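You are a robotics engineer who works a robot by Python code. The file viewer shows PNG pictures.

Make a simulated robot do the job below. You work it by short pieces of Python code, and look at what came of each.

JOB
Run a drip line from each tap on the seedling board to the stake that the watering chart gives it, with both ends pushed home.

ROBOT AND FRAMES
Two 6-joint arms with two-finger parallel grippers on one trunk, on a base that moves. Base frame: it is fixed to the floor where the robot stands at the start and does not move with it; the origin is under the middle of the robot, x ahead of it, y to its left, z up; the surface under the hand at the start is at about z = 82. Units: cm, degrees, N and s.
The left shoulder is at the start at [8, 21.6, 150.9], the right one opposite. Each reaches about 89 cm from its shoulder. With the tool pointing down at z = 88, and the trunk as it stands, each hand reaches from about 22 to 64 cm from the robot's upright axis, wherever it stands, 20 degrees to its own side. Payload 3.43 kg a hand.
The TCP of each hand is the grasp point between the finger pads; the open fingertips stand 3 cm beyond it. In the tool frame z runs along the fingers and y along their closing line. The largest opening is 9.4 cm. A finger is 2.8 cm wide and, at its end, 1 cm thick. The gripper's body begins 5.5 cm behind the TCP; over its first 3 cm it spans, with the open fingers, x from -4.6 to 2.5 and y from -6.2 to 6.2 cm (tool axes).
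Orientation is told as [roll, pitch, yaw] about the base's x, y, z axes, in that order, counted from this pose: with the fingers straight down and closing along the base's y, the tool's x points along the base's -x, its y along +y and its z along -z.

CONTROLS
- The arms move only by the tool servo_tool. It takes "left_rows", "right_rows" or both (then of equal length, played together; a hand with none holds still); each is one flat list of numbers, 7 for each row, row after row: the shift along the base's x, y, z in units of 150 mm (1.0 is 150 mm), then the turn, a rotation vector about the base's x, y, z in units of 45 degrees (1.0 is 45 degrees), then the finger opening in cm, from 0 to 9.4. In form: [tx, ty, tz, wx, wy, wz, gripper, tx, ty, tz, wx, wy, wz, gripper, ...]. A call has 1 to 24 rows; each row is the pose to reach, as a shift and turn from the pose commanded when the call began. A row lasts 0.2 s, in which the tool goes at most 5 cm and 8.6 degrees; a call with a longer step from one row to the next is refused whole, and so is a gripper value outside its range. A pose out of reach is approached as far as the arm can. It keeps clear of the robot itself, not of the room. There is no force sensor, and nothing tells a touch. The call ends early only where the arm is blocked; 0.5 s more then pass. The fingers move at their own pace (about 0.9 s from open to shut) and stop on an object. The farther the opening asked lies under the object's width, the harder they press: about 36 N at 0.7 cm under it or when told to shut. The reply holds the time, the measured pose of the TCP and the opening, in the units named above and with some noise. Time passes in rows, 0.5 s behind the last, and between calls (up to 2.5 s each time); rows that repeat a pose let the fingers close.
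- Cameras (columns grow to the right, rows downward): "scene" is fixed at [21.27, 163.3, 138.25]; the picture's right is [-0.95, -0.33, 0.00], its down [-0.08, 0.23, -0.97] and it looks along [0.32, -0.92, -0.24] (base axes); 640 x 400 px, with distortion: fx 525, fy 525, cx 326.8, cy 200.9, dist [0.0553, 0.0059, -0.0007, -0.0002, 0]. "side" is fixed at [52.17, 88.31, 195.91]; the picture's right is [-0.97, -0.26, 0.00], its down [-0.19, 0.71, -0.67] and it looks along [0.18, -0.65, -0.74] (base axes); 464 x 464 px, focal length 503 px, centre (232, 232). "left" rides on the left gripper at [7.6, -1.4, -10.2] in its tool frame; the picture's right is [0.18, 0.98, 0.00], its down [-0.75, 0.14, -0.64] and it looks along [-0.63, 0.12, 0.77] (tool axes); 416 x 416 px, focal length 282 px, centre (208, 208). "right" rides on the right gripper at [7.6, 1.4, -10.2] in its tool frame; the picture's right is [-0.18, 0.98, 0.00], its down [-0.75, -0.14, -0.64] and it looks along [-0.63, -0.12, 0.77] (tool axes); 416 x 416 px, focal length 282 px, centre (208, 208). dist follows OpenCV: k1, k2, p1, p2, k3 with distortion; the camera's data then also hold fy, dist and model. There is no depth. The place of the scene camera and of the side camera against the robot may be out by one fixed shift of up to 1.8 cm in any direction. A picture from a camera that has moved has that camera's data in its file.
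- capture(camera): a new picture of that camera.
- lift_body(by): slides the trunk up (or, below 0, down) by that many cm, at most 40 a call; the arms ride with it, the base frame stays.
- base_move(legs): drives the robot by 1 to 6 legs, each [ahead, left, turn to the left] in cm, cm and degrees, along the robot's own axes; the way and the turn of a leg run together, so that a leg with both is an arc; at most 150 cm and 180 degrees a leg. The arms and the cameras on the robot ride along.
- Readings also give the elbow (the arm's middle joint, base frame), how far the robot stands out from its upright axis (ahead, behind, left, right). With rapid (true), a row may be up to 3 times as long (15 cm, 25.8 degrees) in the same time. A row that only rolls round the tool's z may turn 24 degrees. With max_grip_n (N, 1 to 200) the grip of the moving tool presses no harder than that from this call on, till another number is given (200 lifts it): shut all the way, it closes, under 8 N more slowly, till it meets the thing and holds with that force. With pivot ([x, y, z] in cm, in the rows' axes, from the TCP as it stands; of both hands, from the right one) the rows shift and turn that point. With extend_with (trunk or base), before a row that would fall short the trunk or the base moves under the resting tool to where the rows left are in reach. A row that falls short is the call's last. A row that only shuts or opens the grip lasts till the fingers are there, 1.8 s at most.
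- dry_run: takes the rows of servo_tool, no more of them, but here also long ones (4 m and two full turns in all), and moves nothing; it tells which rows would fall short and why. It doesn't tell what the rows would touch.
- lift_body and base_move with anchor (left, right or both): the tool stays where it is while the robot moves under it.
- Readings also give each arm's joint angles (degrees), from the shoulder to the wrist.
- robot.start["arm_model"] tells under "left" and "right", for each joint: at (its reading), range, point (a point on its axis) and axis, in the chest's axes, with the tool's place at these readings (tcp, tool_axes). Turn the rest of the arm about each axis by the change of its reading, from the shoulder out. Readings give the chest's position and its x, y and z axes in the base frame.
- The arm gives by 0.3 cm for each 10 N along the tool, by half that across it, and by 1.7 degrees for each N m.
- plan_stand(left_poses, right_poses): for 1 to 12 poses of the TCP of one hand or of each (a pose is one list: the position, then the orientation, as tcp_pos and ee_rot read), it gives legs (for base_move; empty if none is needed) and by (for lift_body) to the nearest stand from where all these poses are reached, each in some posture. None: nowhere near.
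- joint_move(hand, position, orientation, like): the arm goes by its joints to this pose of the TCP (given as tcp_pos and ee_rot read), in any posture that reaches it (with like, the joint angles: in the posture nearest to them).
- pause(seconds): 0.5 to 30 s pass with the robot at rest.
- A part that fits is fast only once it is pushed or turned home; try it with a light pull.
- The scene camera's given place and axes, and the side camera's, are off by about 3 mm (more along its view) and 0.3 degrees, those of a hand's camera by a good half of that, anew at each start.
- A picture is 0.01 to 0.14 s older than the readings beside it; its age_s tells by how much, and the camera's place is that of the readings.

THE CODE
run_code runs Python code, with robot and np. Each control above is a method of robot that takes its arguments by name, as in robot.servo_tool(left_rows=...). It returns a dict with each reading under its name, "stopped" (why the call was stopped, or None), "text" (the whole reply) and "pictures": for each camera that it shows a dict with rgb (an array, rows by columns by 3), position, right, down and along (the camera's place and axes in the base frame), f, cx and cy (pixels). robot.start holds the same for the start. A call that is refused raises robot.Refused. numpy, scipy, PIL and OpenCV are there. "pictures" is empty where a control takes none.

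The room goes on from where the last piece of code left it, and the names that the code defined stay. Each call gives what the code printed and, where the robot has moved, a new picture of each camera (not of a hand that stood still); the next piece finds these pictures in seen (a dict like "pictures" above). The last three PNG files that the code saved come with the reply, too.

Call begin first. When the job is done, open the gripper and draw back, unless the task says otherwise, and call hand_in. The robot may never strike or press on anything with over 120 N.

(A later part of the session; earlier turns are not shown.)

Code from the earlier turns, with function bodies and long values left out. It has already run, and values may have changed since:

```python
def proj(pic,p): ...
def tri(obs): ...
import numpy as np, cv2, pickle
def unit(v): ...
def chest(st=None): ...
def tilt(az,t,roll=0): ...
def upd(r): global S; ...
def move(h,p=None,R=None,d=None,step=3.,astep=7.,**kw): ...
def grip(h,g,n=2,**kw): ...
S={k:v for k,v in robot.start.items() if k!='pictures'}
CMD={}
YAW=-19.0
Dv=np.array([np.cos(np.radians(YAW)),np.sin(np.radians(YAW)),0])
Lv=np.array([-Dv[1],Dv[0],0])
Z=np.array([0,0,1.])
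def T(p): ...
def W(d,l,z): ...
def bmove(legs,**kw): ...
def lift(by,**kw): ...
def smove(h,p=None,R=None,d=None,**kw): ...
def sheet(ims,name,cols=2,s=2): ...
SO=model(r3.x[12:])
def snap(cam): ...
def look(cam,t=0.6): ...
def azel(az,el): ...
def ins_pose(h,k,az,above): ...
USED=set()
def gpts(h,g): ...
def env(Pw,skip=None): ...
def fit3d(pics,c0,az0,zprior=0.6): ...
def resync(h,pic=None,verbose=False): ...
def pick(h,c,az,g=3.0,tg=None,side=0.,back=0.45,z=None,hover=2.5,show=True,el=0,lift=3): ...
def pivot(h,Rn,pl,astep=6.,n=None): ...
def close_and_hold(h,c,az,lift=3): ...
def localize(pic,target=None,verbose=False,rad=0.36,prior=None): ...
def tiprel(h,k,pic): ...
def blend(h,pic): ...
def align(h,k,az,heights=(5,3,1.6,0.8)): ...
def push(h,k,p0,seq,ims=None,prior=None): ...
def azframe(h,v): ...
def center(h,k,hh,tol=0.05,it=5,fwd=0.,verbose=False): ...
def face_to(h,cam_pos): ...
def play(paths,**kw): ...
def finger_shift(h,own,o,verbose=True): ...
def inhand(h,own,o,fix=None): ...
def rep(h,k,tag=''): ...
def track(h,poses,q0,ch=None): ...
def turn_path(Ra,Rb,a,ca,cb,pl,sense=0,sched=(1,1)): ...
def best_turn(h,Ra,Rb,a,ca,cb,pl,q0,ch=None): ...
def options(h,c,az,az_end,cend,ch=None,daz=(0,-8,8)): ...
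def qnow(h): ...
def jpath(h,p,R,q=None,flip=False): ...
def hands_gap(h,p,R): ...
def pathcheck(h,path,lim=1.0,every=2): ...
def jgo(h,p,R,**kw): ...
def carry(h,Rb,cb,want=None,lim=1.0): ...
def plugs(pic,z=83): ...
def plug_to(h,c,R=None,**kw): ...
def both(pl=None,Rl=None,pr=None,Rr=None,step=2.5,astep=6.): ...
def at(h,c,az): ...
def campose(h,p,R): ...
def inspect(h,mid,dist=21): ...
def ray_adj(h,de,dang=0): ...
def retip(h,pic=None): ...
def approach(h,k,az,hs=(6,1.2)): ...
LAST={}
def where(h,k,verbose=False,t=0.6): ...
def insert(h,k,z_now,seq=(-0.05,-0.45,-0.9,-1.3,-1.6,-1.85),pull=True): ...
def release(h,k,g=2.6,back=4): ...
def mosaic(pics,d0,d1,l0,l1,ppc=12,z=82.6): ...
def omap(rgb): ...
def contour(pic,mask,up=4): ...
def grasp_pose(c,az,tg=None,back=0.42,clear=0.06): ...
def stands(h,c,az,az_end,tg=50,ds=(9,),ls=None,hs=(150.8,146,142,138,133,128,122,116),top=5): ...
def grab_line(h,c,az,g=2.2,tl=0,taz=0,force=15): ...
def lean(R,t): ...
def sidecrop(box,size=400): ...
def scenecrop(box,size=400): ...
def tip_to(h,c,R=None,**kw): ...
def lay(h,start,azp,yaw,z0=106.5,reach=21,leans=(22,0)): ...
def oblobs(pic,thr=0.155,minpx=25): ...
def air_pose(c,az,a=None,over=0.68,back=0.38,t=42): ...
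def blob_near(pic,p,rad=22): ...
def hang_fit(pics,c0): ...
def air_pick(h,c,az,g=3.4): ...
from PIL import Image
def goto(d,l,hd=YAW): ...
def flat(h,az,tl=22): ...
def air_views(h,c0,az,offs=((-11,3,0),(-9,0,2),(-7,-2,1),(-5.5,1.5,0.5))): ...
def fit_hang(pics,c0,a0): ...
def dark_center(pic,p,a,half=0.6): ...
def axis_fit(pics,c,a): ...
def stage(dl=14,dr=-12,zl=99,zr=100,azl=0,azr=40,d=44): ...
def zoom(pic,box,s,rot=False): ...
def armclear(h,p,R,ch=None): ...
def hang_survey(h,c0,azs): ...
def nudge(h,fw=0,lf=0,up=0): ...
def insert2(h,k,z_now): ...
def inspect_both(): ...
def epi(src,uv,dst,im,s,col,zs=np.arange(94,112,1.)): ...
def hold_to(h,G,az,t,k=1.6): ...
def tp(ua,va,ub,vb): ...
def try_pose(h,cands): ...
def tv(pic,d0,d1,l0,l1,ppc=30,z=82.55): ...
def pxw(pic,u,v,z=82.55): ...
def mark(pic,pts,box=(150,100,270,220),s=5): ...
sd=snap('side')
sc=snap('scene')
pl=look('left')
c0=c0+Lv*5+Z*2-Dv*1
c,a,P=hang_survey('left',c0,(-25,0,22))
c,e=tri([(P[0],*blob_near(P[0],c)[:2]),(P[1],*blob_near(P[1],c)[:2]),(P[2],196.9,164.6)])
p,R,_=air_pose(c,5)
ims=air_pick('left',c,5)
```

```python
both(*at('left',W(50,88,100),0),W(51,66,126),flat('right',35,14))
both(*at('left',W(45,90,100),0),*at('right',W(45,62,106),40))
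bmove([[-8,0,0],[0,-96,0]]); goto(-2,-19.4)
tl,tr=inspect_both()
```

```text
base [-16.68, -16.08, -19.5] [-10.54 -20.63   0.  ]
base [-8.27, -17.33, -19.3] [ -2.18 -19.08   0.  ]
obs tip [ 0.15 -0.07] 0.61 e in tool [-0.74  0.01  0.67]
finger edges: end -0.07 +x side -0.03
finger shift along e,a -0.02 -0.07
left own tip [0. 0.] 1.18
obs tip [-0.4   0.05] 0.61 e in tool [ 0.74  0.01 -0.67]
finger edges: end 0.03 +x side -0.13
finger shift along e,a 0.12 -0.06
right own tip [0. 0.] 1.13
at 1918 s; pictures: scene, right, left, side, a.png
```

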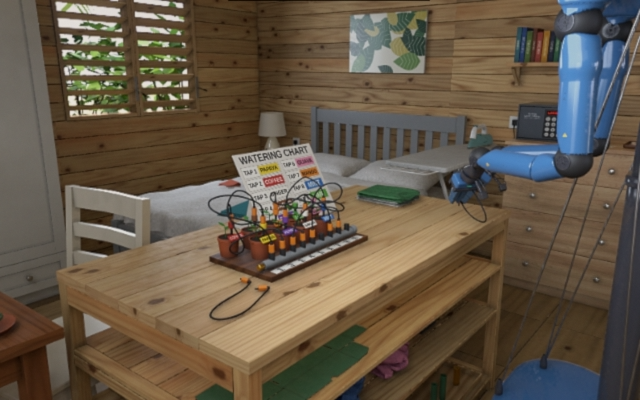

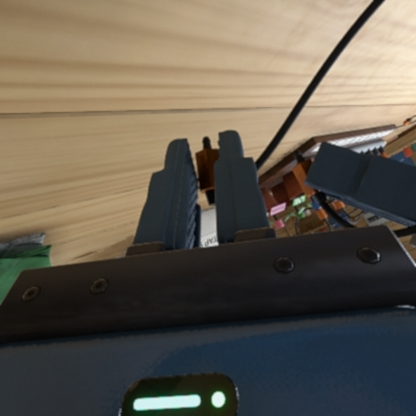

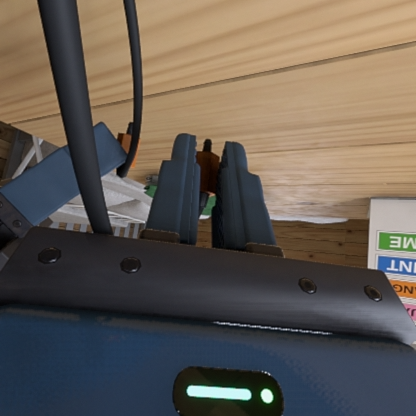

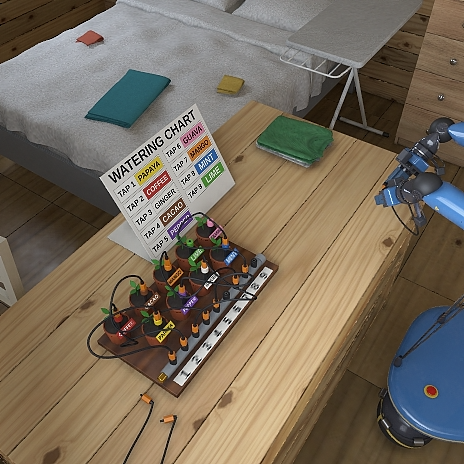

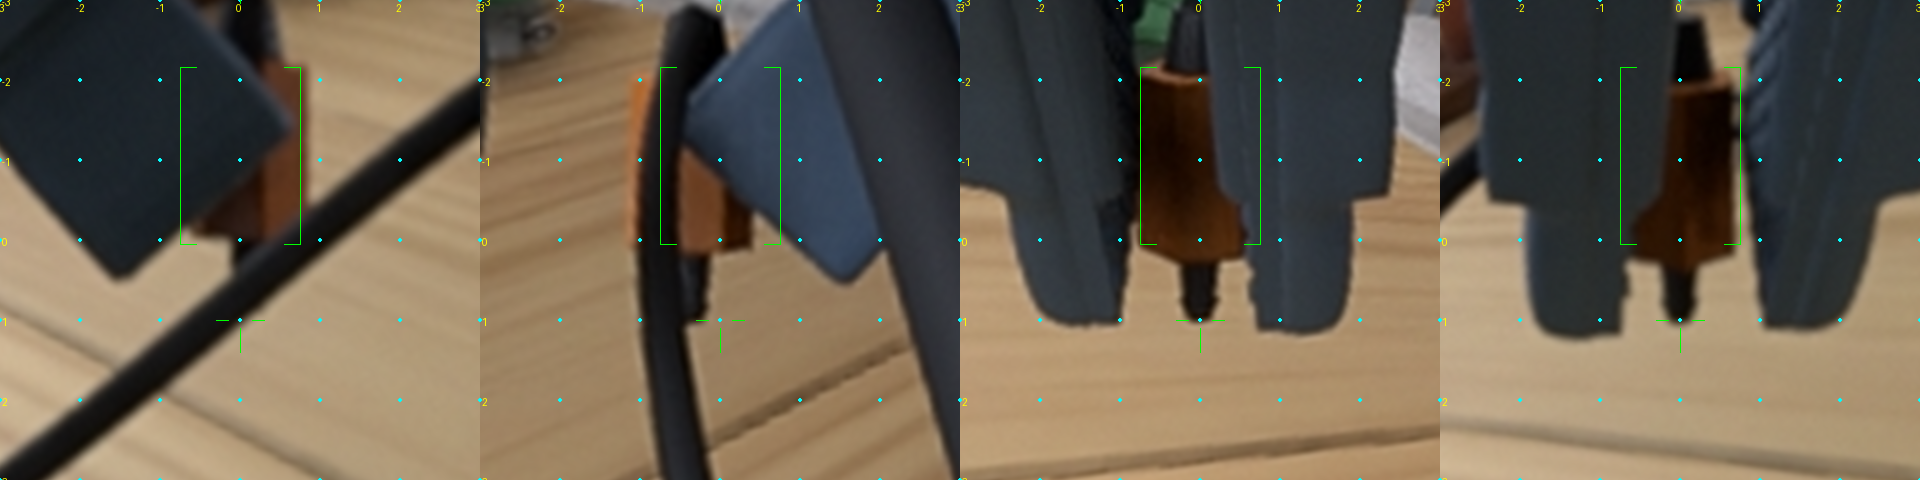

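```python
ray_adj('left',0.10)
both(*at('left',W(52,-4,104),-20),*at('right',W(52,-27,92),30))
both(None,None,*at('right',W(52,-27,85.2),30))
grip('right',4,n=2); smove('right',d=-azel(YAW+30,0)*4+Z*4,step=1.5); smove('right',W(44,-42,100),tilt(YAW+45,42,0),step=2.5); grip('right',9.4,n=1)
smove('left',W(55,-4,122),flat('left',-35,12),step=2)
smove('left',W(52,-9,134),flat('left',-35),step=2)
upd(robot.pause(seconds=2.5)); sd=snap('side'); pr=snap('right')
print([(round(b[0],1),round(b[1],1),b[2]) for b in oblobs(pr)])
```

```text
left hold (array([-0.76, -0.02,  2.85]), array([0.67, 0.  , 0.74]))
[(np.float64(397.7), np.float64(181.6), 199), (np.float64(207.6), np.float64(233.2), 233)]
at 1935 s; pictures: scene, right, left, side
```

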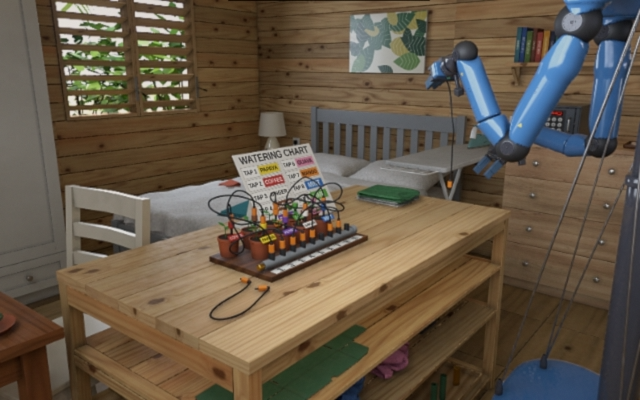

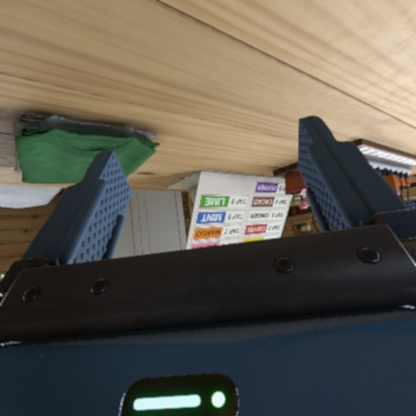

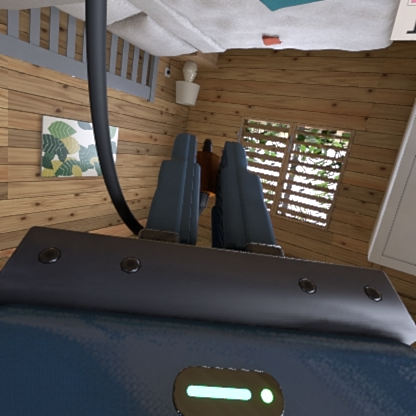

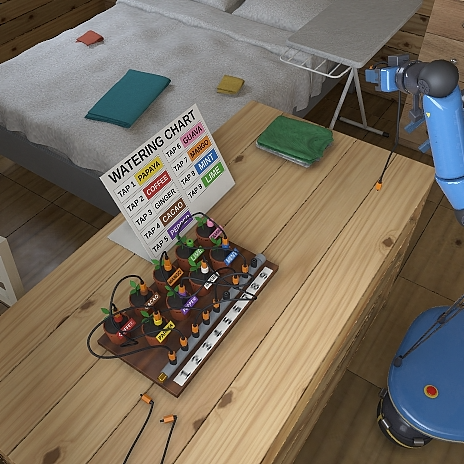

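```python
sc=snap('scene'); c0,e=tri([(sd,378.5,186),(sc,449.5,184)]); print(T(c0),e)
c0=c0-Lv*2.5-Z*1.0
p,R,_=air_pose(c0,50); smove('right',p-azel(YAW+50,0)*12+Z*1,R,step=2); pr=look('right'); b=blob_near(pr,c0); print(b[:3],proj(pr,c0))
```

```text
[ 45.78 -11.2   98.64] [array([-0.7,  0.1]), array([ 0.5, -0.2])]
(np.float64(224.10629921259843), np.float64(195.9041994750656), 381) [223.06 192.48]
at 1941 s; pictures: scene, right, side
```

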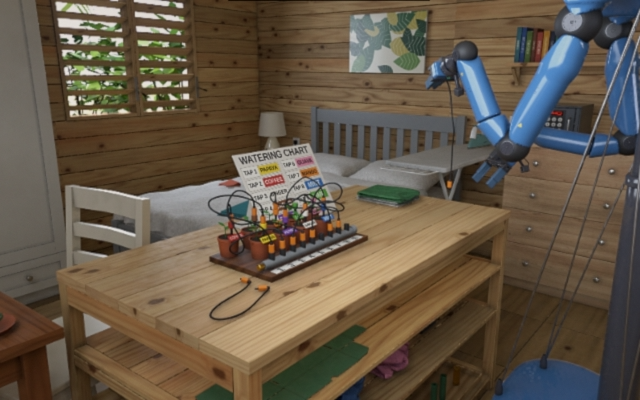

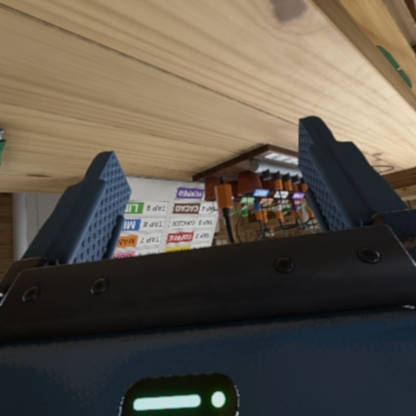

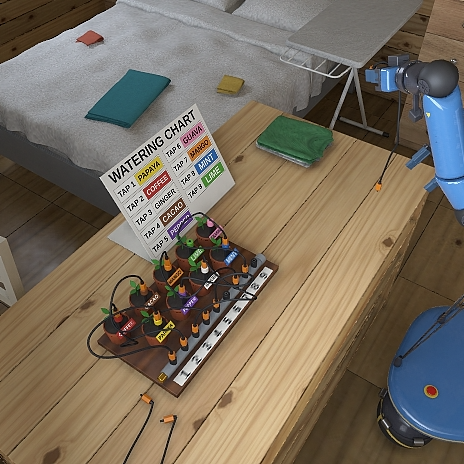

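```python
smove('right',W(40,-32,101),tilt(YAW+35,42,0),step=2)
smove('left',d=Dv*5-Lv*4,step=1); upd(robot.pause(seconds=3)); c0=c0+Dv*5-Lv*4
c,a,P=hang_survey('right',c0,(42,20,-2))
```

```text
[219. 175. 455.] [219. 172.]
[215. 170. 581.] [216. 166.]
[ 50.69 -17.82  97.91] [[0.0, 0.8], [-0.1, -0.8]]
[219. 167. 563.] [218. 166.]
[ 50.79 -17.77  97.91] [[-0.1, 1.2], [0.3, -0.5], [-0.4, -0.8]]
0.37 0.64 -0.3
0.37 0.55 -1.5
0.37 0.76 0.2
0.38 0.61 -0.4
0.4 0.52 -1.6
0.4 0.76 0.1
axis [-0.01  0.01 -1.  ]
at 1959 s; pictures: scene, right, left, side, b.png
```

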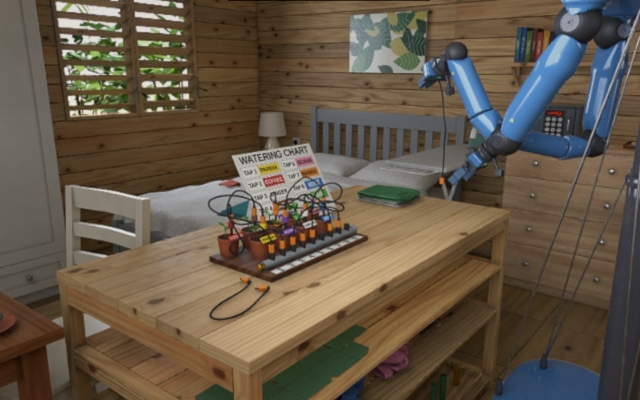

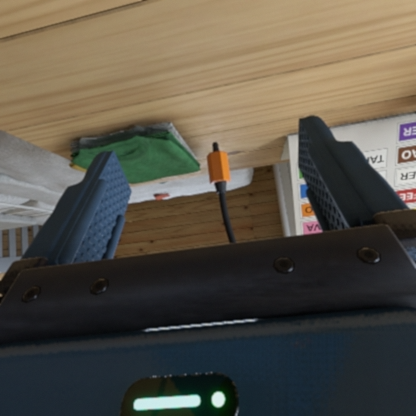

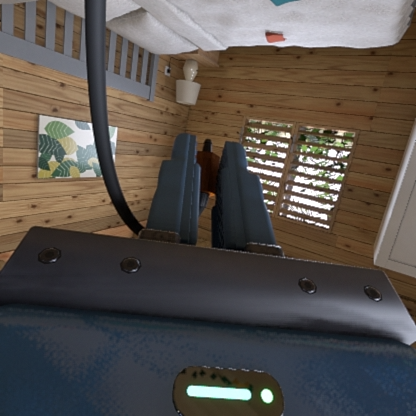

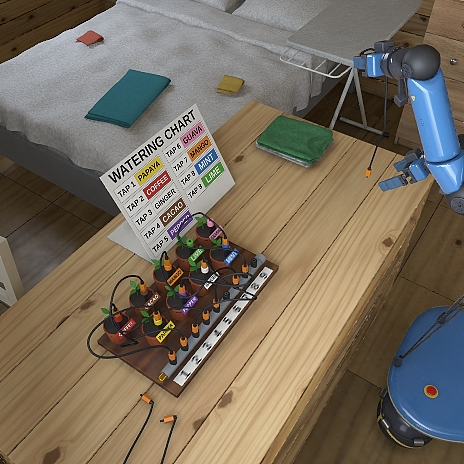

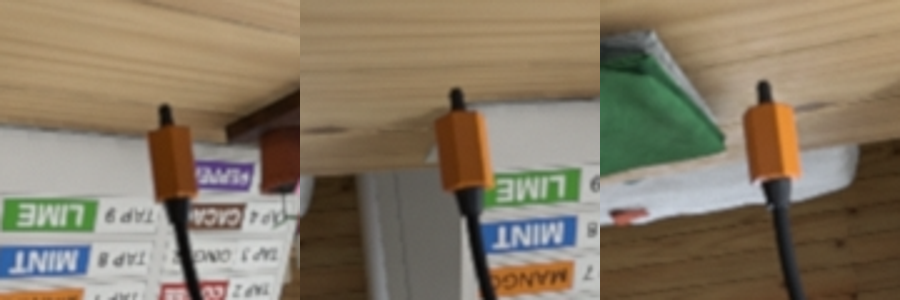

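```python
ims=air_pick('right',c+azel(YAW+10,0)*0.05,10); sheet(ims,'b.png',3,1)
pr_,Rr_=at('right',W(49,-29,98),20); both(W(53,-6,121),flat('left',-30,12),pr_,Rr_)
pl_,Rl_=at('left',W(49,-7,97),-15); pr_,Rr_=at('right',W(49,-32,97),30); both(pl_,Rl_,pr_,Rr_)
tl,tr=inspect_both()
```

```text
hands 12.143122909056673 [(17.1, 'cam', 'table'), (19.7, 'body', 'table'), (21.9, 'finger', 'cloth')]
tip off [ 0.   -0.02  0.15] score 1.03 fwd 0.11
right own tip [ 0.   -0.07] 1.07
gap 1.28 1.28
(array([-0.69,  0.  ,  2.77]), array([0.67, 0.  , 0.74]))
obs tip [-0.07 -0.12] 1.06 e in tool [-0.74 -0.01  0.67]
finger edges: end -0.11 +x side 0.05
finger shift along e,a -0.11 -0.05
left own tip [0.   0.03] 1.16
obs tip [ 0.15 -0.15] 0.92 e in tool [ 0.74 -0.   -0.67]
finger edges: end 0.05 +x side 0.05
finger shift along e,a -0.0 0.07
right own tip [0.   0.03] 1.16
at 1979 s; pictures: scene, right, left, side, b.png, a.png
```

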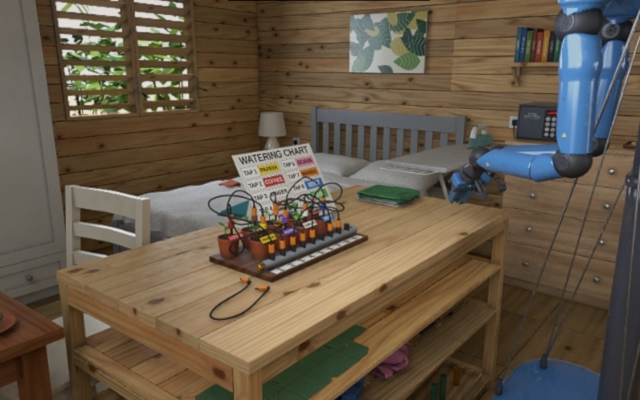

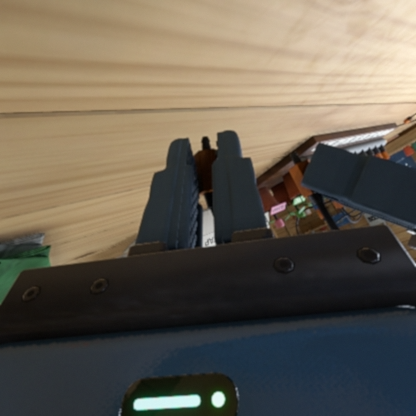

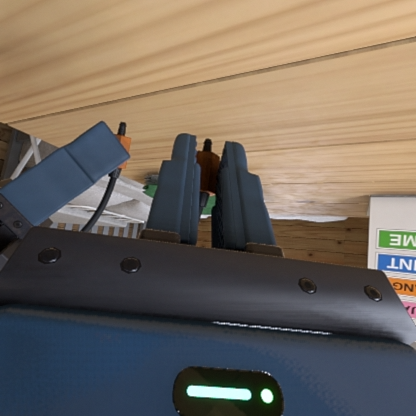

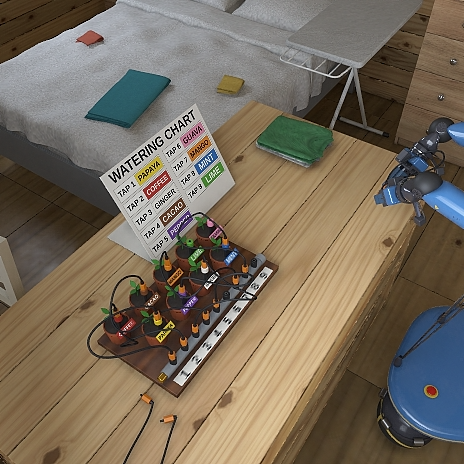

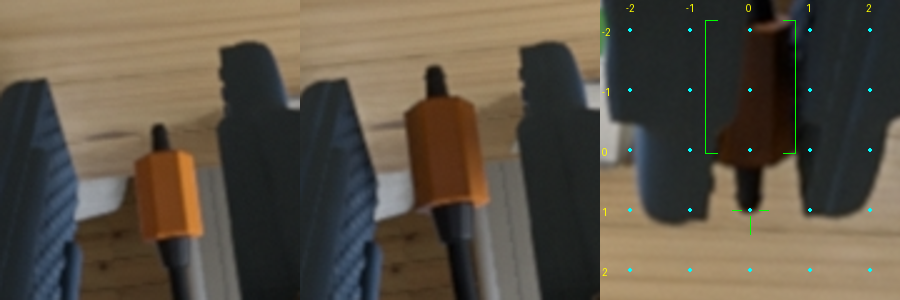

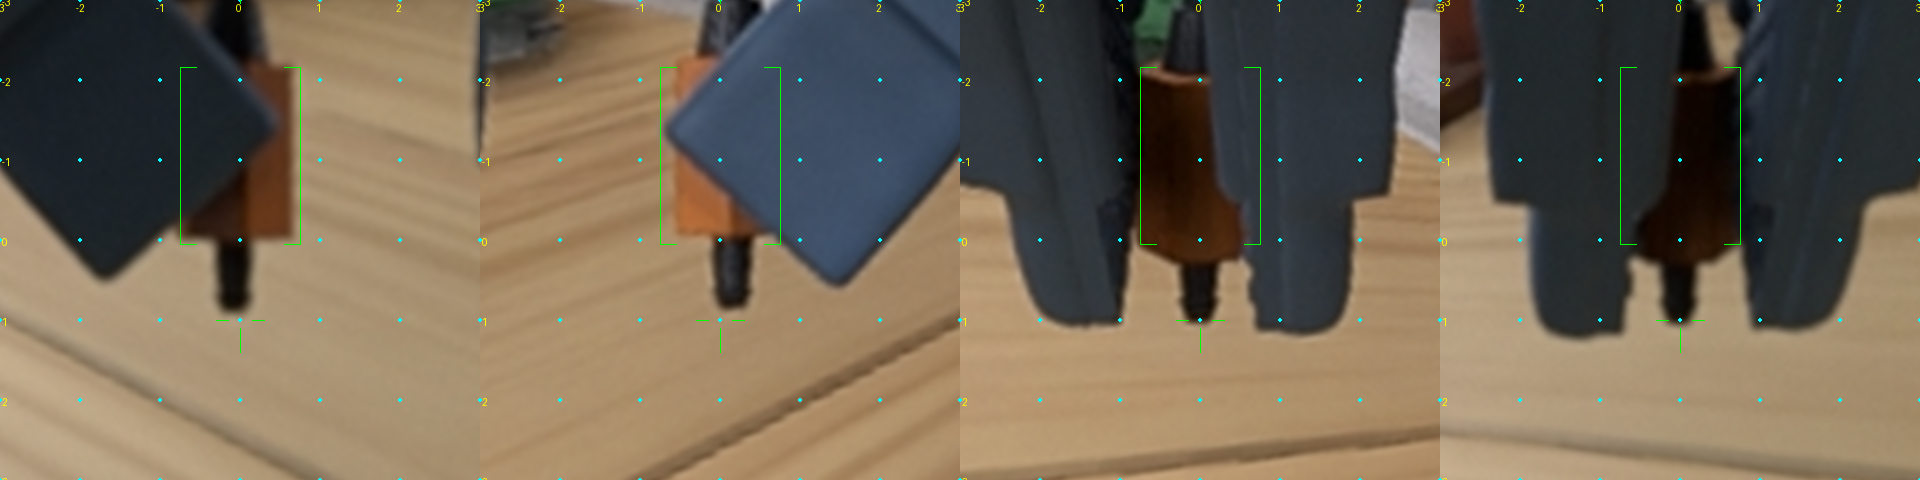

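```python
ray_adj('right',-0.19); ray_adj('left',-0.02)
stage(dl=12,dr=-15,zl=95,zr=100,azl=10,azr=45,d=43)
goto(8.3,9)
both(*at('left',W(60.5,21.6,92.2),14),*at('right',W(57,-3,100),50)); resync('left'); LAST['left']=np.zeros(3)
ims=approach('left',9,14,hs=(2.0,1.0)); sheet(ims,'a.png',3,1)
```

```text
right hold (array([-0.6 ,  0.02,  2.59]), array([0.67, 0.  , 0.74]))
left hold (array([-0.75, -0.02,  2.83]), array([0.67, 0.  , 0.74]))
base [10.86, 5.93, -19.3] [8.34 9.14 0.  ]
reach [-20.   1.   0.  79. -30. -48.  47.] 64 clear [(1.3, 'finger', 'pipe'), (1.7, 'finger', 8), (2.7, 'finger', 'pot mint')] hands 16.9
 fwd,left,up [-0.04  0.19  1.09] [6, 9]
 fwd,left,up [-0.    0.09  0.28] [6, 9]
 fwd,left,up [-0.    0.08  0.35] [6, 9]
 fwd,left,up [-0.   -0.05  0.41] [6, 9]
 fwd,left,up [-0.03  0.03  0.37] [6, 9]
at 1996 s; pictures: scene, right, left, side, a.png
```

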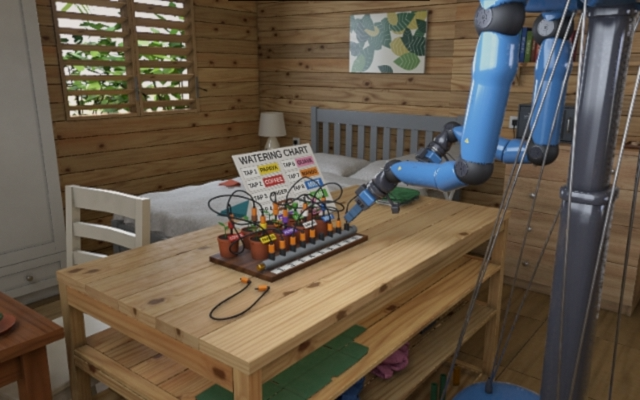

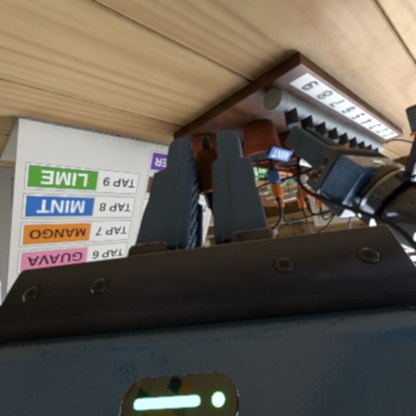

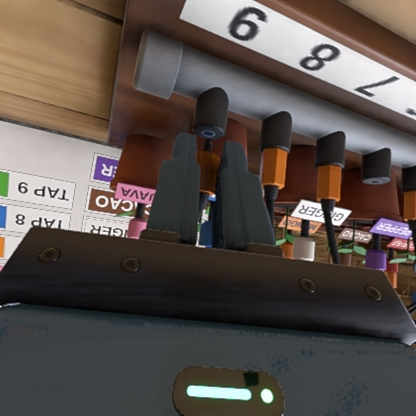

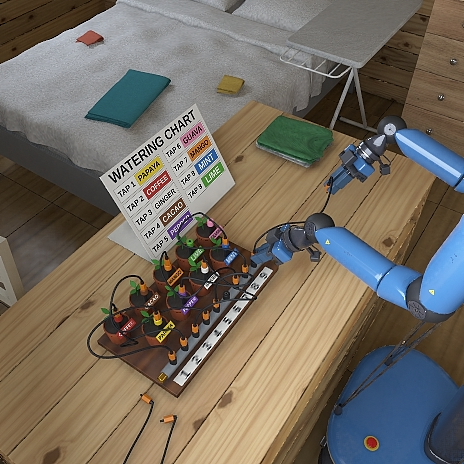

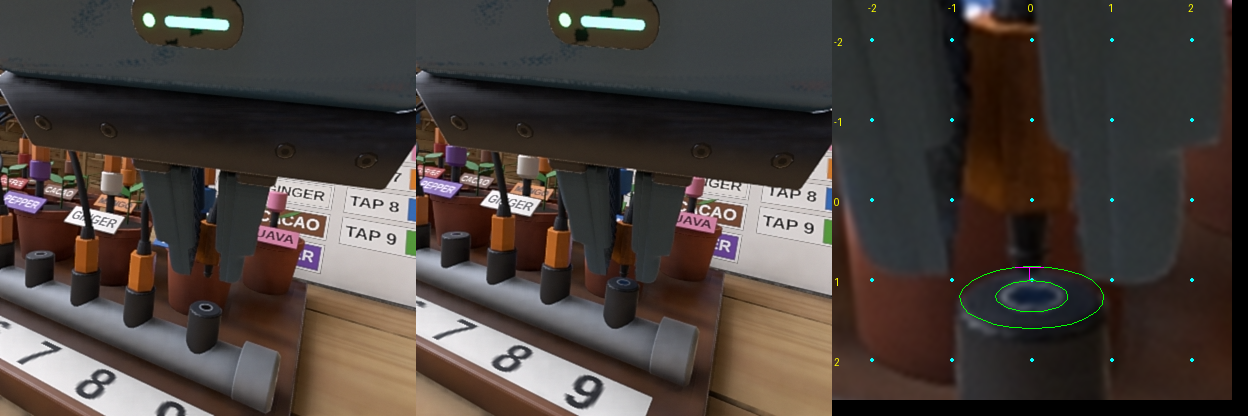

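```python
nudge('left',0.02,-0.03)
ok,zc,ims=insert2('left',9,0.37); print(ok,zc)
if ok:
    ims.append(release('left',9)); smove('left',d=-azel(YAW+14,0)*9+Z*1,step=2)
sheet(ims,'a.png',7,1); sidecrop((190,130,400,340),700).save('b.png')
```

```text
-0.05 [ 0.01 -0.03  0.01] [6] ang 0.14 gap 1.32
-0.45 [ 0.07 -0.03 -0.26] [] ang 0.32 gap 1.32
-0.9 [ 0.09 -0.12 -0.34] [] ang 0.61 gap 1.32
-1.3 [-0.02 -0.09 -0.74] [] ang 0.67 gap 1.3
-1.6 [ 0.02  0.05 -0.91] [] ang 1.04 gap 1.3
-1.85 [ 0.07  0.04 -0.98] [] ang 1.42 gap 1.3
try -0.85 [-0.    0.   -0.94]
try -1.8 [ 0.1  -0.1  -0.88]
try -1.15 [ 0.04 -0.12 -0.81]
False -1.15
at 2008 s; pictures: scene, left, side, a.png, b.png
```

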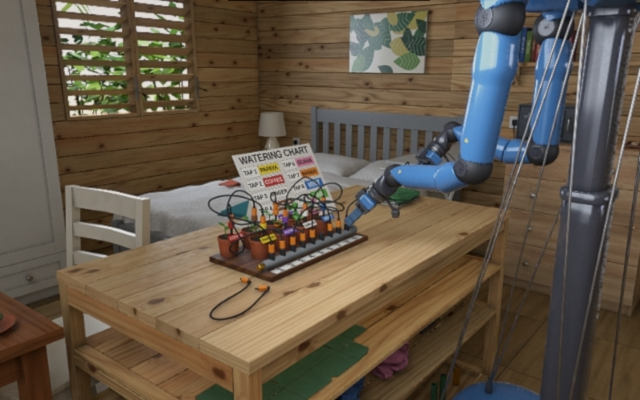

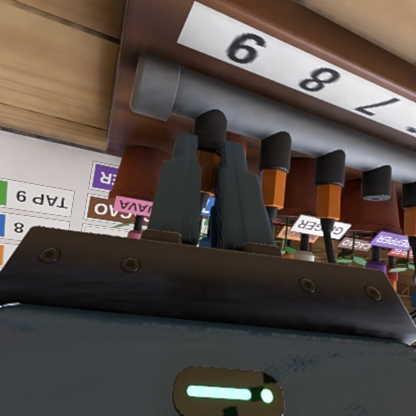

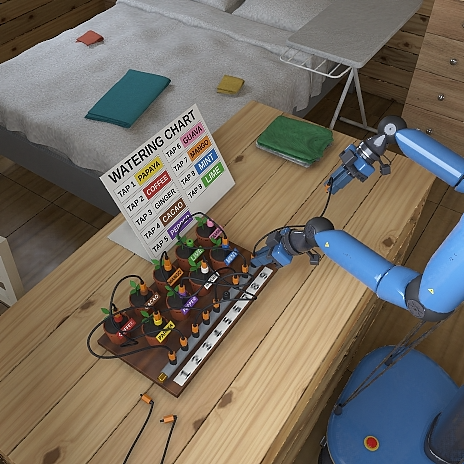

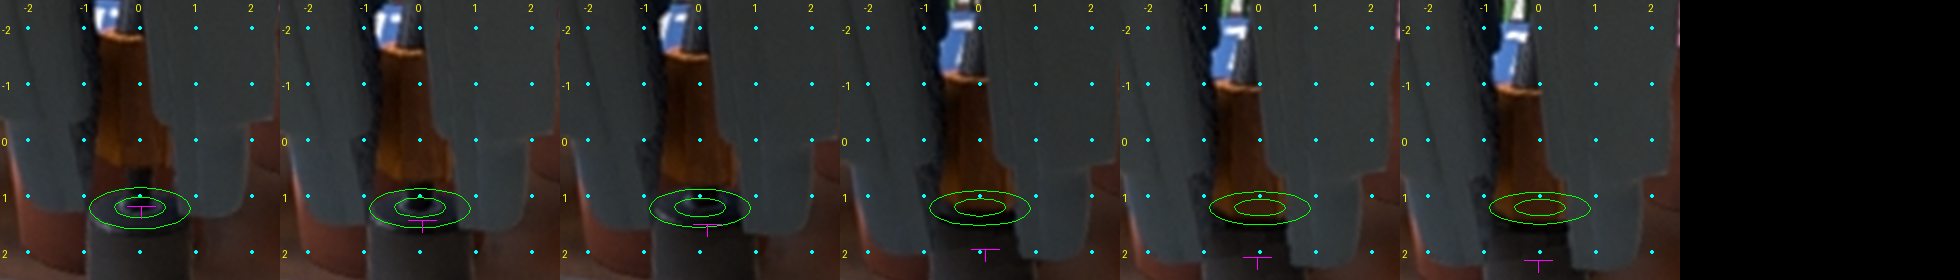

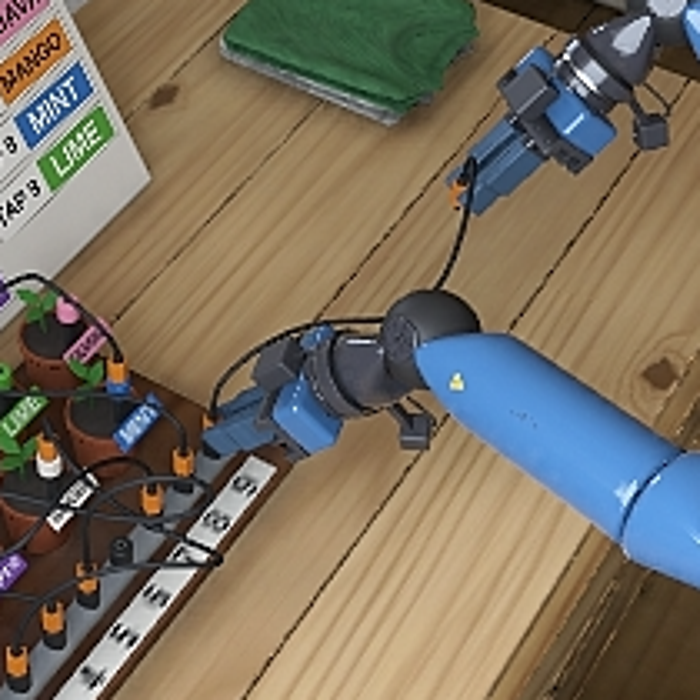

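```python
def imshift(a,b,box):
    A=cv2.cvtColor(a['rgb'],cv2.COLOR_RGB2GRAY).astype(np.float32); B=cv2.cvtColor(b['rgb'],cv2.COLOR_RGB2GRAY).astype(np.float32)
    x0,y0,x1,y1=box; Tm=cv2.resize(A[y0:y1,x0:x1],None,fx=4,fy=4,interpolation=cv2.INTER_CUBIC); Sx=cv2.resize(B[y0-10:y1+10,x0-10:x1+10],None,fx=4,fy=4,interpolation=cv2.INTER_CUBIC)
    r=cv2.matchTemplate(Sx,Tm,cv2.TM_CCOEFF_NORMED); j,i=np.unravel_index(r.argmax(),r.shape); return (i/4-10,j/4-10,round(float(r.max()),2))
zc=-1.15; ps=[]
for z in (-1.85,-2.15,-0.95,-1.9,-1.2):
    move('left',d=Z*(z-zc),step=.35); zc=z; ps.append(look('left')); print(z,'tap',imshift(ps[0],ps[-1],(190,98,235,130)),'plug',imshift(ps[0],ps[-1],(196,150,220,205)))
grip('left',2.6,n=2); move('left',d=-CMD['left'][1][:,2]*4,step=1.2); pic=resync('left')
zoom(pic,(150,90,300,200),7,True).save('a.png')
```

```text
-1.85 tap (np.float64(0.0), np.float64(0.0), 1.0) plug (np.float64(0.0), np.float64(0.0), 1.0)
-2.15 tap (np.float64(0.0), np.float64(0.0), 1.0) plug (np.float64(0.0), np.float64(0.0), 0.99)
-0.95 tap (np.float64(0.0), np.float64(0.0), 1.0) plug (np.float64(0.0), np.float64(0.0), 0.98)
-1.9 tap (np.float64(0.0), np.float64(0.0), 1.0) plug (np.float64(0.0), np.float64(0.0), 1.0)
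-1.2 tap (np.float64(-0.25), np.float64(0.0), 1.0) plug (np.float64(0.0), np.float64(0.0), 0.99)
at 2018 s; pictures: scene, left, side, a.png
```

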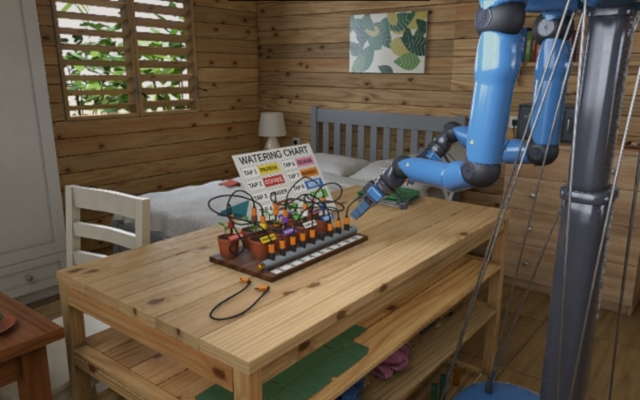

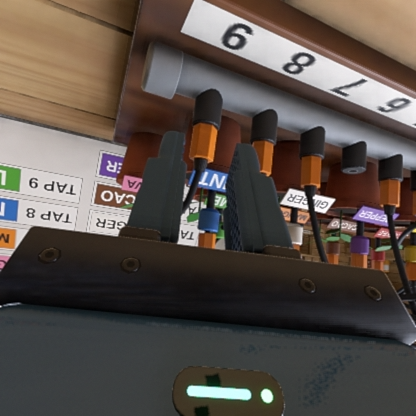

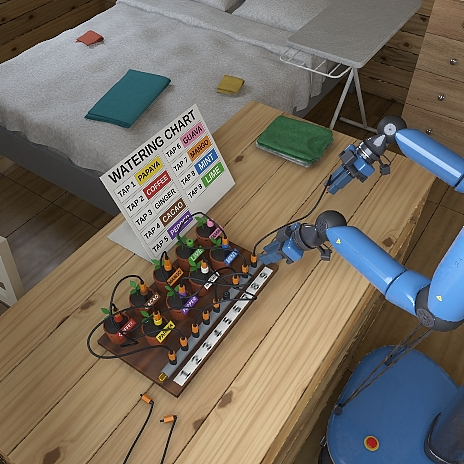

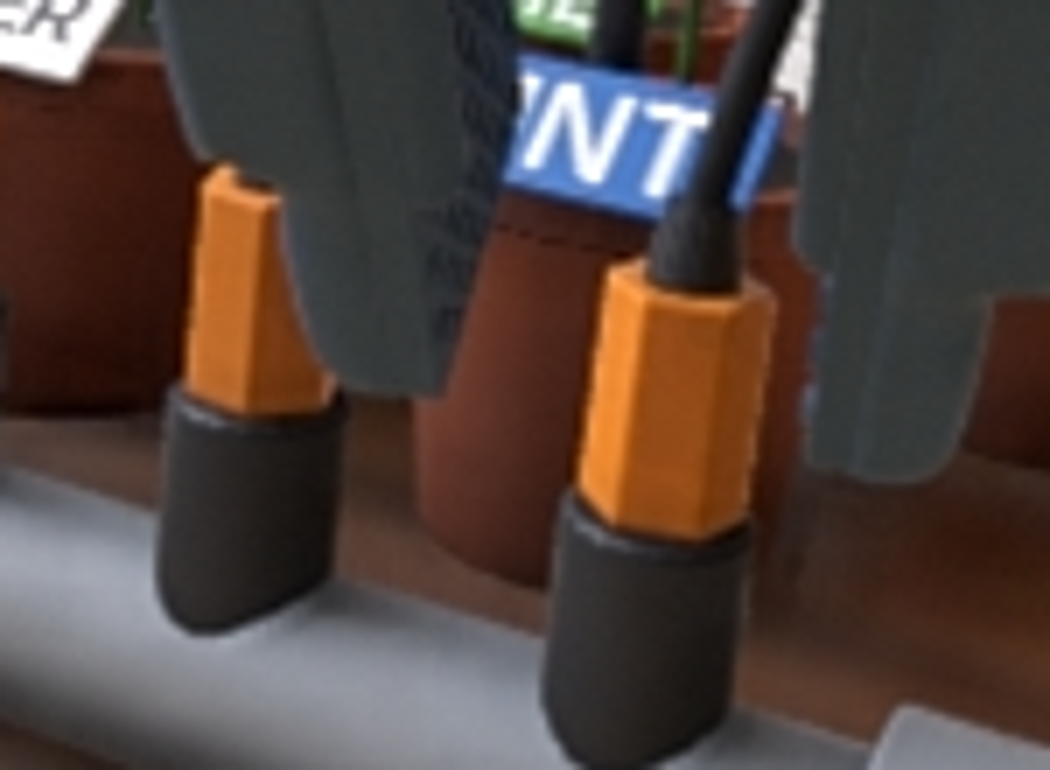

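```python
smove('left',d=-azel(YAW+14,0)*8+Lv*3+Z*1,step=2)
smove('left',W(52,24,104),tilt(YAW+10,42,0),step=2.5)
smove('left',W(56,28,118),tilt(YAW+10,50,0),step=2.5)
jgo('left',W(32,76,124),tilt(YAW+70,45,0))
both(None,None,*at('right',W(70,-8,102),55))
bmove([[0,20,0]],anchor='right'); resync('left'); resync('right')
both(None,None,*at('right',W(78,-3,102),62)); look('right'); ims=[sidecrop((160,120,360,320),460)]
lift(-11,anchor='right'); resync('left'); resync('right'); print(chest()[0],armclear('right',*ins_pose('right','lime',85,-2)))
both(None,None,*at('right',W(80,10,102),75)); look('right'); ims.append(sidecrop((160,120,360,320),460))
sheet(ims,'a.png',2,1)
```

```text
left path: clear (21.7, 'finger', 'ginger') hands 28.8 tip z min 115.2
base [17.13, 25.41, -19.2] [ 7.92 29.6   0.  ]
[ 17.43  25.04 138.99] None
at 2046 s; pictures: scene, right, left, side, a.png
```

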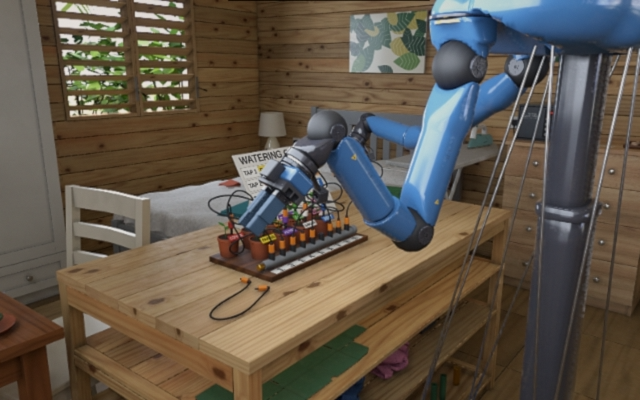

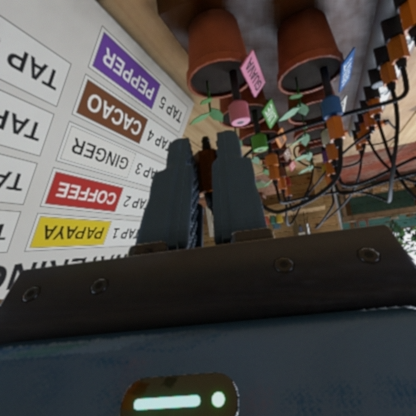

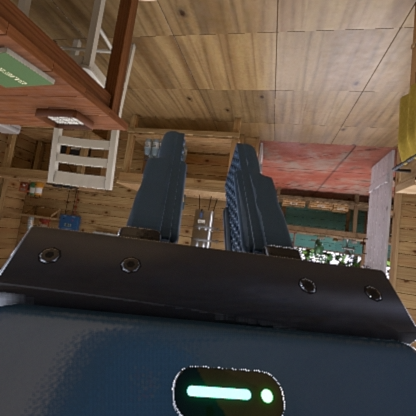

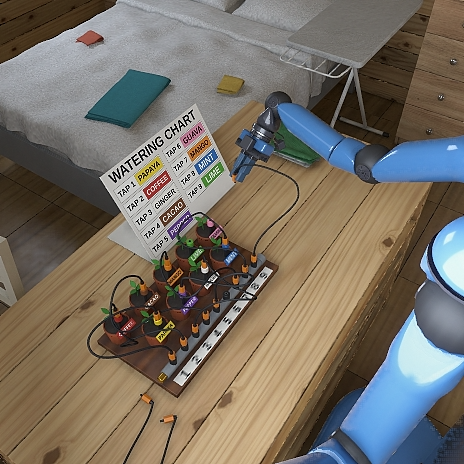

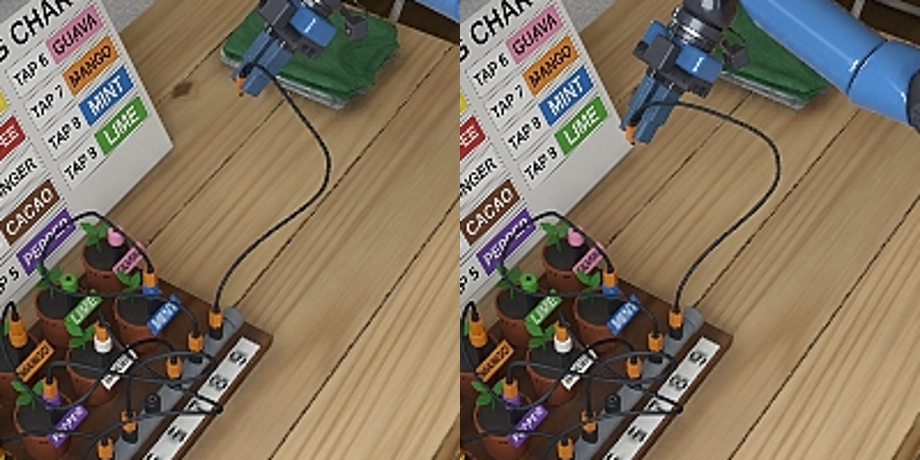

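```python
bmove([[0.8,2,0]],anchor='right'); lift(-5,anchor='right'); resync('left'); resync('right'); print(chest()[0],armclear('right',*ins_pose('right','lime',85,-2)))
ims=[]
for d,l,z,az in ((80.5,19,98.5,83),(80.5,27,98.2,85)):
    both(None,None,*at('right',W(d,l,z),az)); pr=look('right'); ims.append(sidecrop((160,160,320,320),460)); ims.append(Image.fromarray(pr['rgb']).rotate(180).resize((460,460),Image.BICUBIC))
sheet(ims,'a.png',4,1)
```

```text
base [18.72, 26.6, -19.4] [ 9.04 31.25  0.  ]
[ 18.75  26.59 134.41] ([-5.0, 51.0, 0.0, 39.0, 42.0, -83.0, -82.0], 24, 'elbow', [47.0, 12.0, 115.0], 'wrist', [79.0, 15.0, 111.0], 'guava', 12.9)
at 2060 s; pictures: scene, right, left, side, a.png
```

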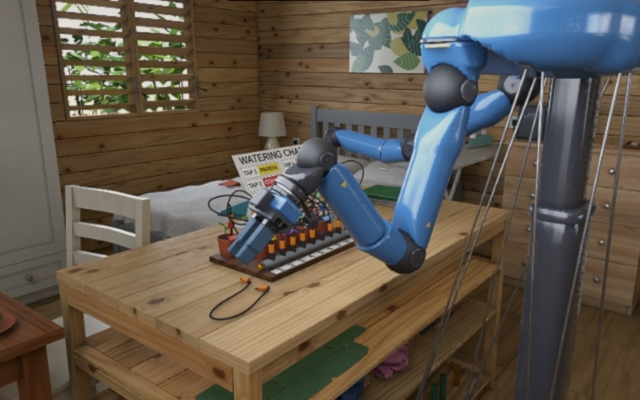

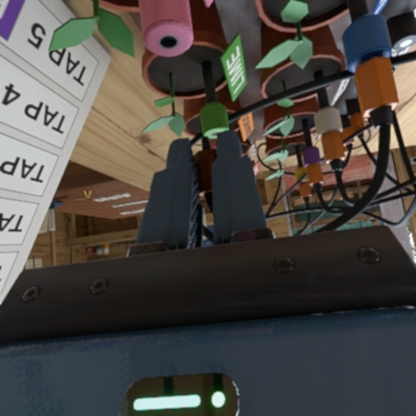

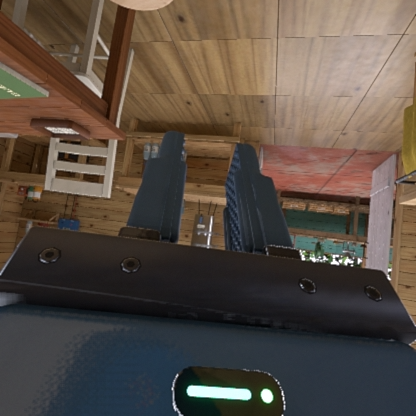

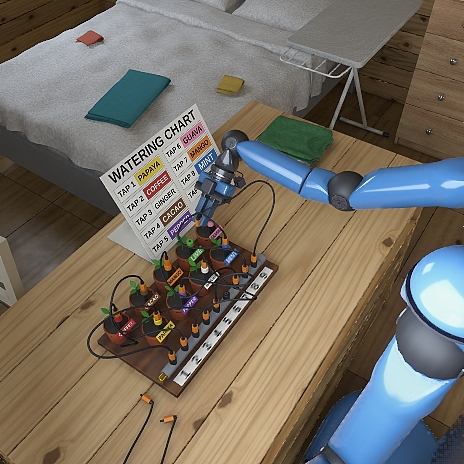

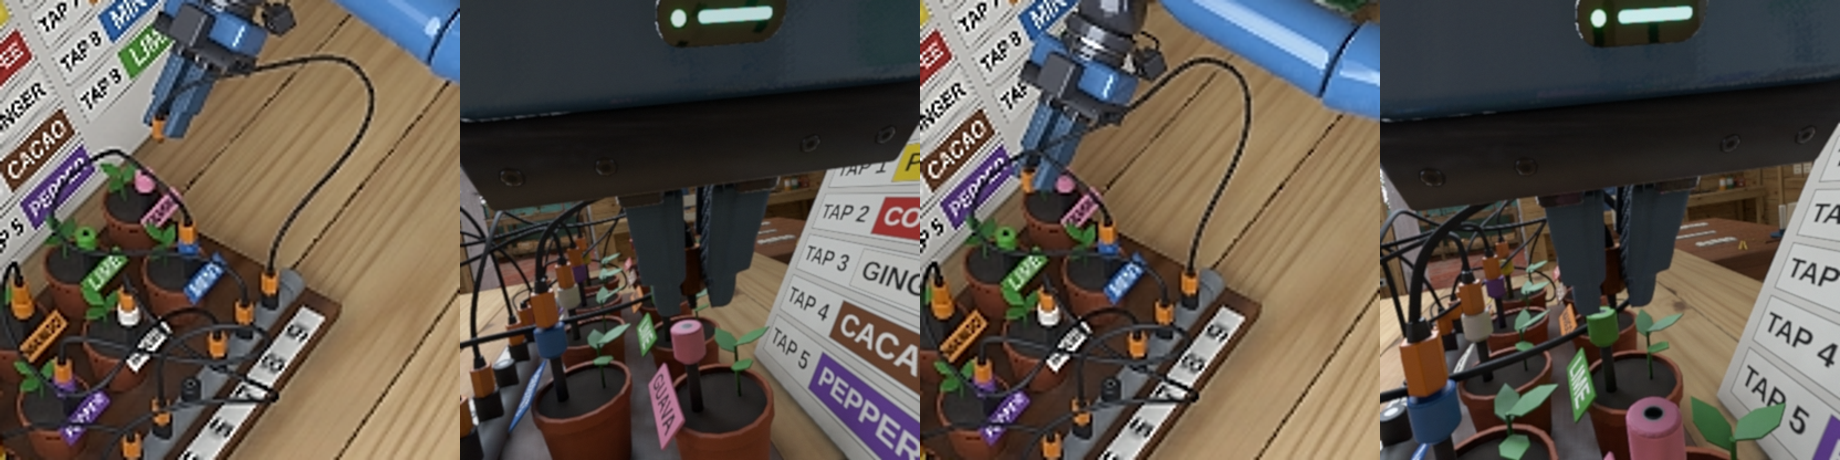

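```python
USED.add(6); LAST['right']=np.zeros(3)
ims=approach('right','lime',85,hs=(1.6,1.0)); sheet(ims,'a.png',3,1)
```

```text
reach [ -6.  51.   0.  39.  42. -83. -82.] 24 clear [(1.7, 'finger', 'pot lime'), (3.0, 'body', 'mint'), (4.3, 'finger', 'mint')] hands 46.4
 fwd,left,up [0.03 0.04 1.06] ['lime']
 fwd,left,up [0.07 0.1  0.38] ['lime']
 fwd,left,up [-0.16 -0.04  0.31] []
 fwd,left,up [0.   0.05 0.33] []
 fwd,left,up [0.   0.05 0.33] []
at 2072 s; pictures: scene, right, side, a.png
```

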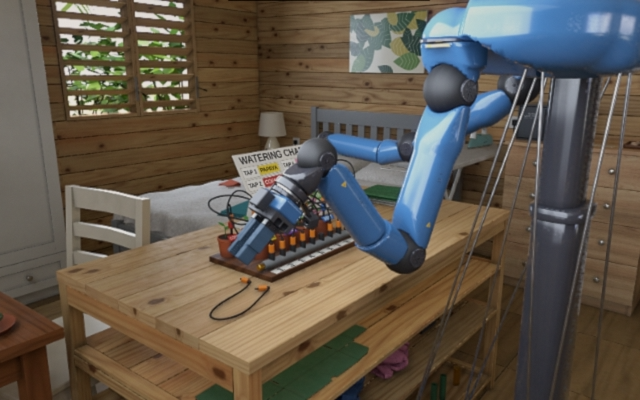

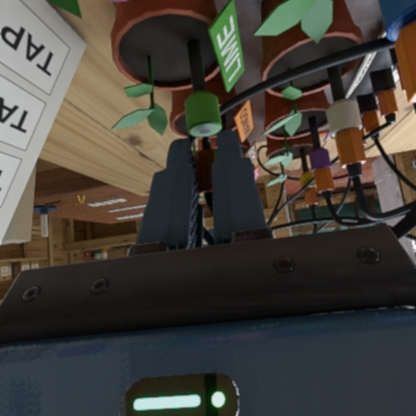

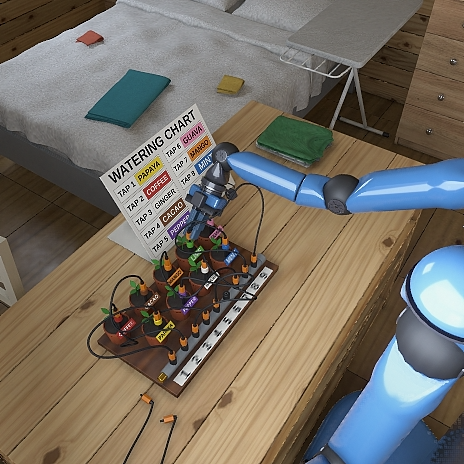

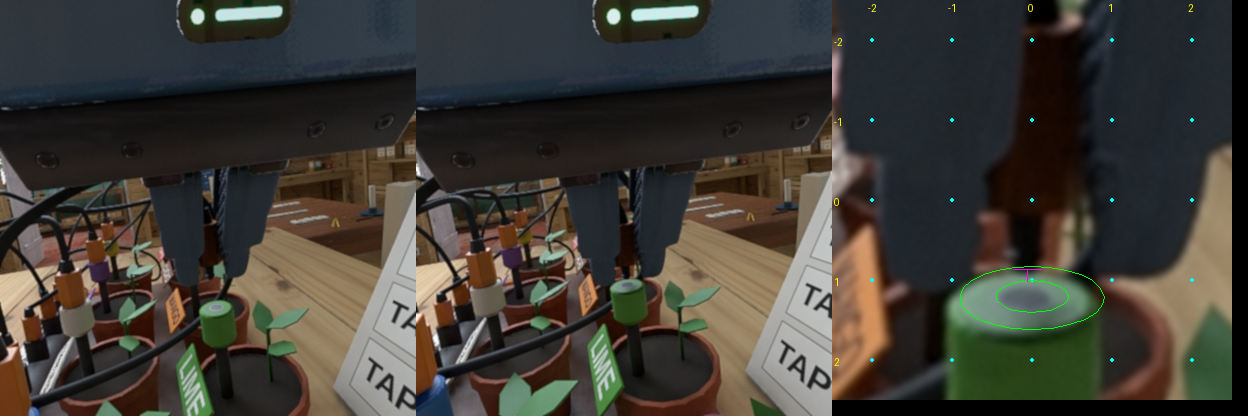

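```python
def imshift(a,b,box,m=28):
    A=a['rgb'].astype(np.float32); B=b['rgb'].astype(np.float32)
    x0,y0,x1,y1=box; Tm=cv2.resize(A[y0:y1,x0:x1],None,fx=4,fy=4,interpolation=cv2.INTER_CUBIC); Sx=cv2.resize(B[y0-m:y1+m,x0-m:x1+m],None,fx=4,fy=4,interpolation=cv2.INTER_CUBIC)
    r=cv2.matchTemplate(Sx,Tm,cv2.TM_CCOEFF_NORMED); j,i=np.unravel_index(r.argmax(),r.shape); return np.array([i/4-m,j/4-m]),round(float(r.max()),2)
def insert3(h,k,z0,seq=(-0.05,-0.45,-0.9,-1.3,-1.6,-1.85,-0.85,-1.8,-1.15),below=2.0):
    ref=look(h); q=SO[k]-Z*below; u,v=proj(ref,q); box=(int(u-20),int(v-22),int(u+20),int(v+12)); per=proj(ref,q+Z*1.3)-proj(ref,q); per/=1.3
    zc=z0; ims=[]; out=[]
    for z in seq:
        move(h,d=Z*(z-zc),step=.3); zc=z; pic=look(h); s,sc=imshift(ref,pic,box); dep=z0-(s@per)/(per@per); out.append(dep); print(z,'depth',round(dep,2),'side',round(np.cross(np.r_[unit(per),0],np.r_[s,0])[2]/18,2),sc,'gap',S[h+'_finger_gap'])
        ims.append(zoom(pic,(165,85,250,200),2.6,True))
        if len(out)<4 and ((z==-0.45 and dep>-0.1) or (z==-0.9 and dep>-0.28)):
            print('NOT ENTERING'); move(h,d=Z*(0.4-zc),step=.4); return False,ims
    USED.add(k); return out[-1]<-0.88,ims
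nudge('right',-0.04,0.02)
ok,ims=insert3('right','lime',0.35); print(ok); sheet(ims,'a.png',9,1)
```

```text
-0.05 depth 0.04 side 0.02 0.98 gap 1.27
-0.45 depth -0.1 side 0.02 0.96 gap 1.27
NOT ENTERING
False
at 2080 s; pictures: scene, side, a.png
```

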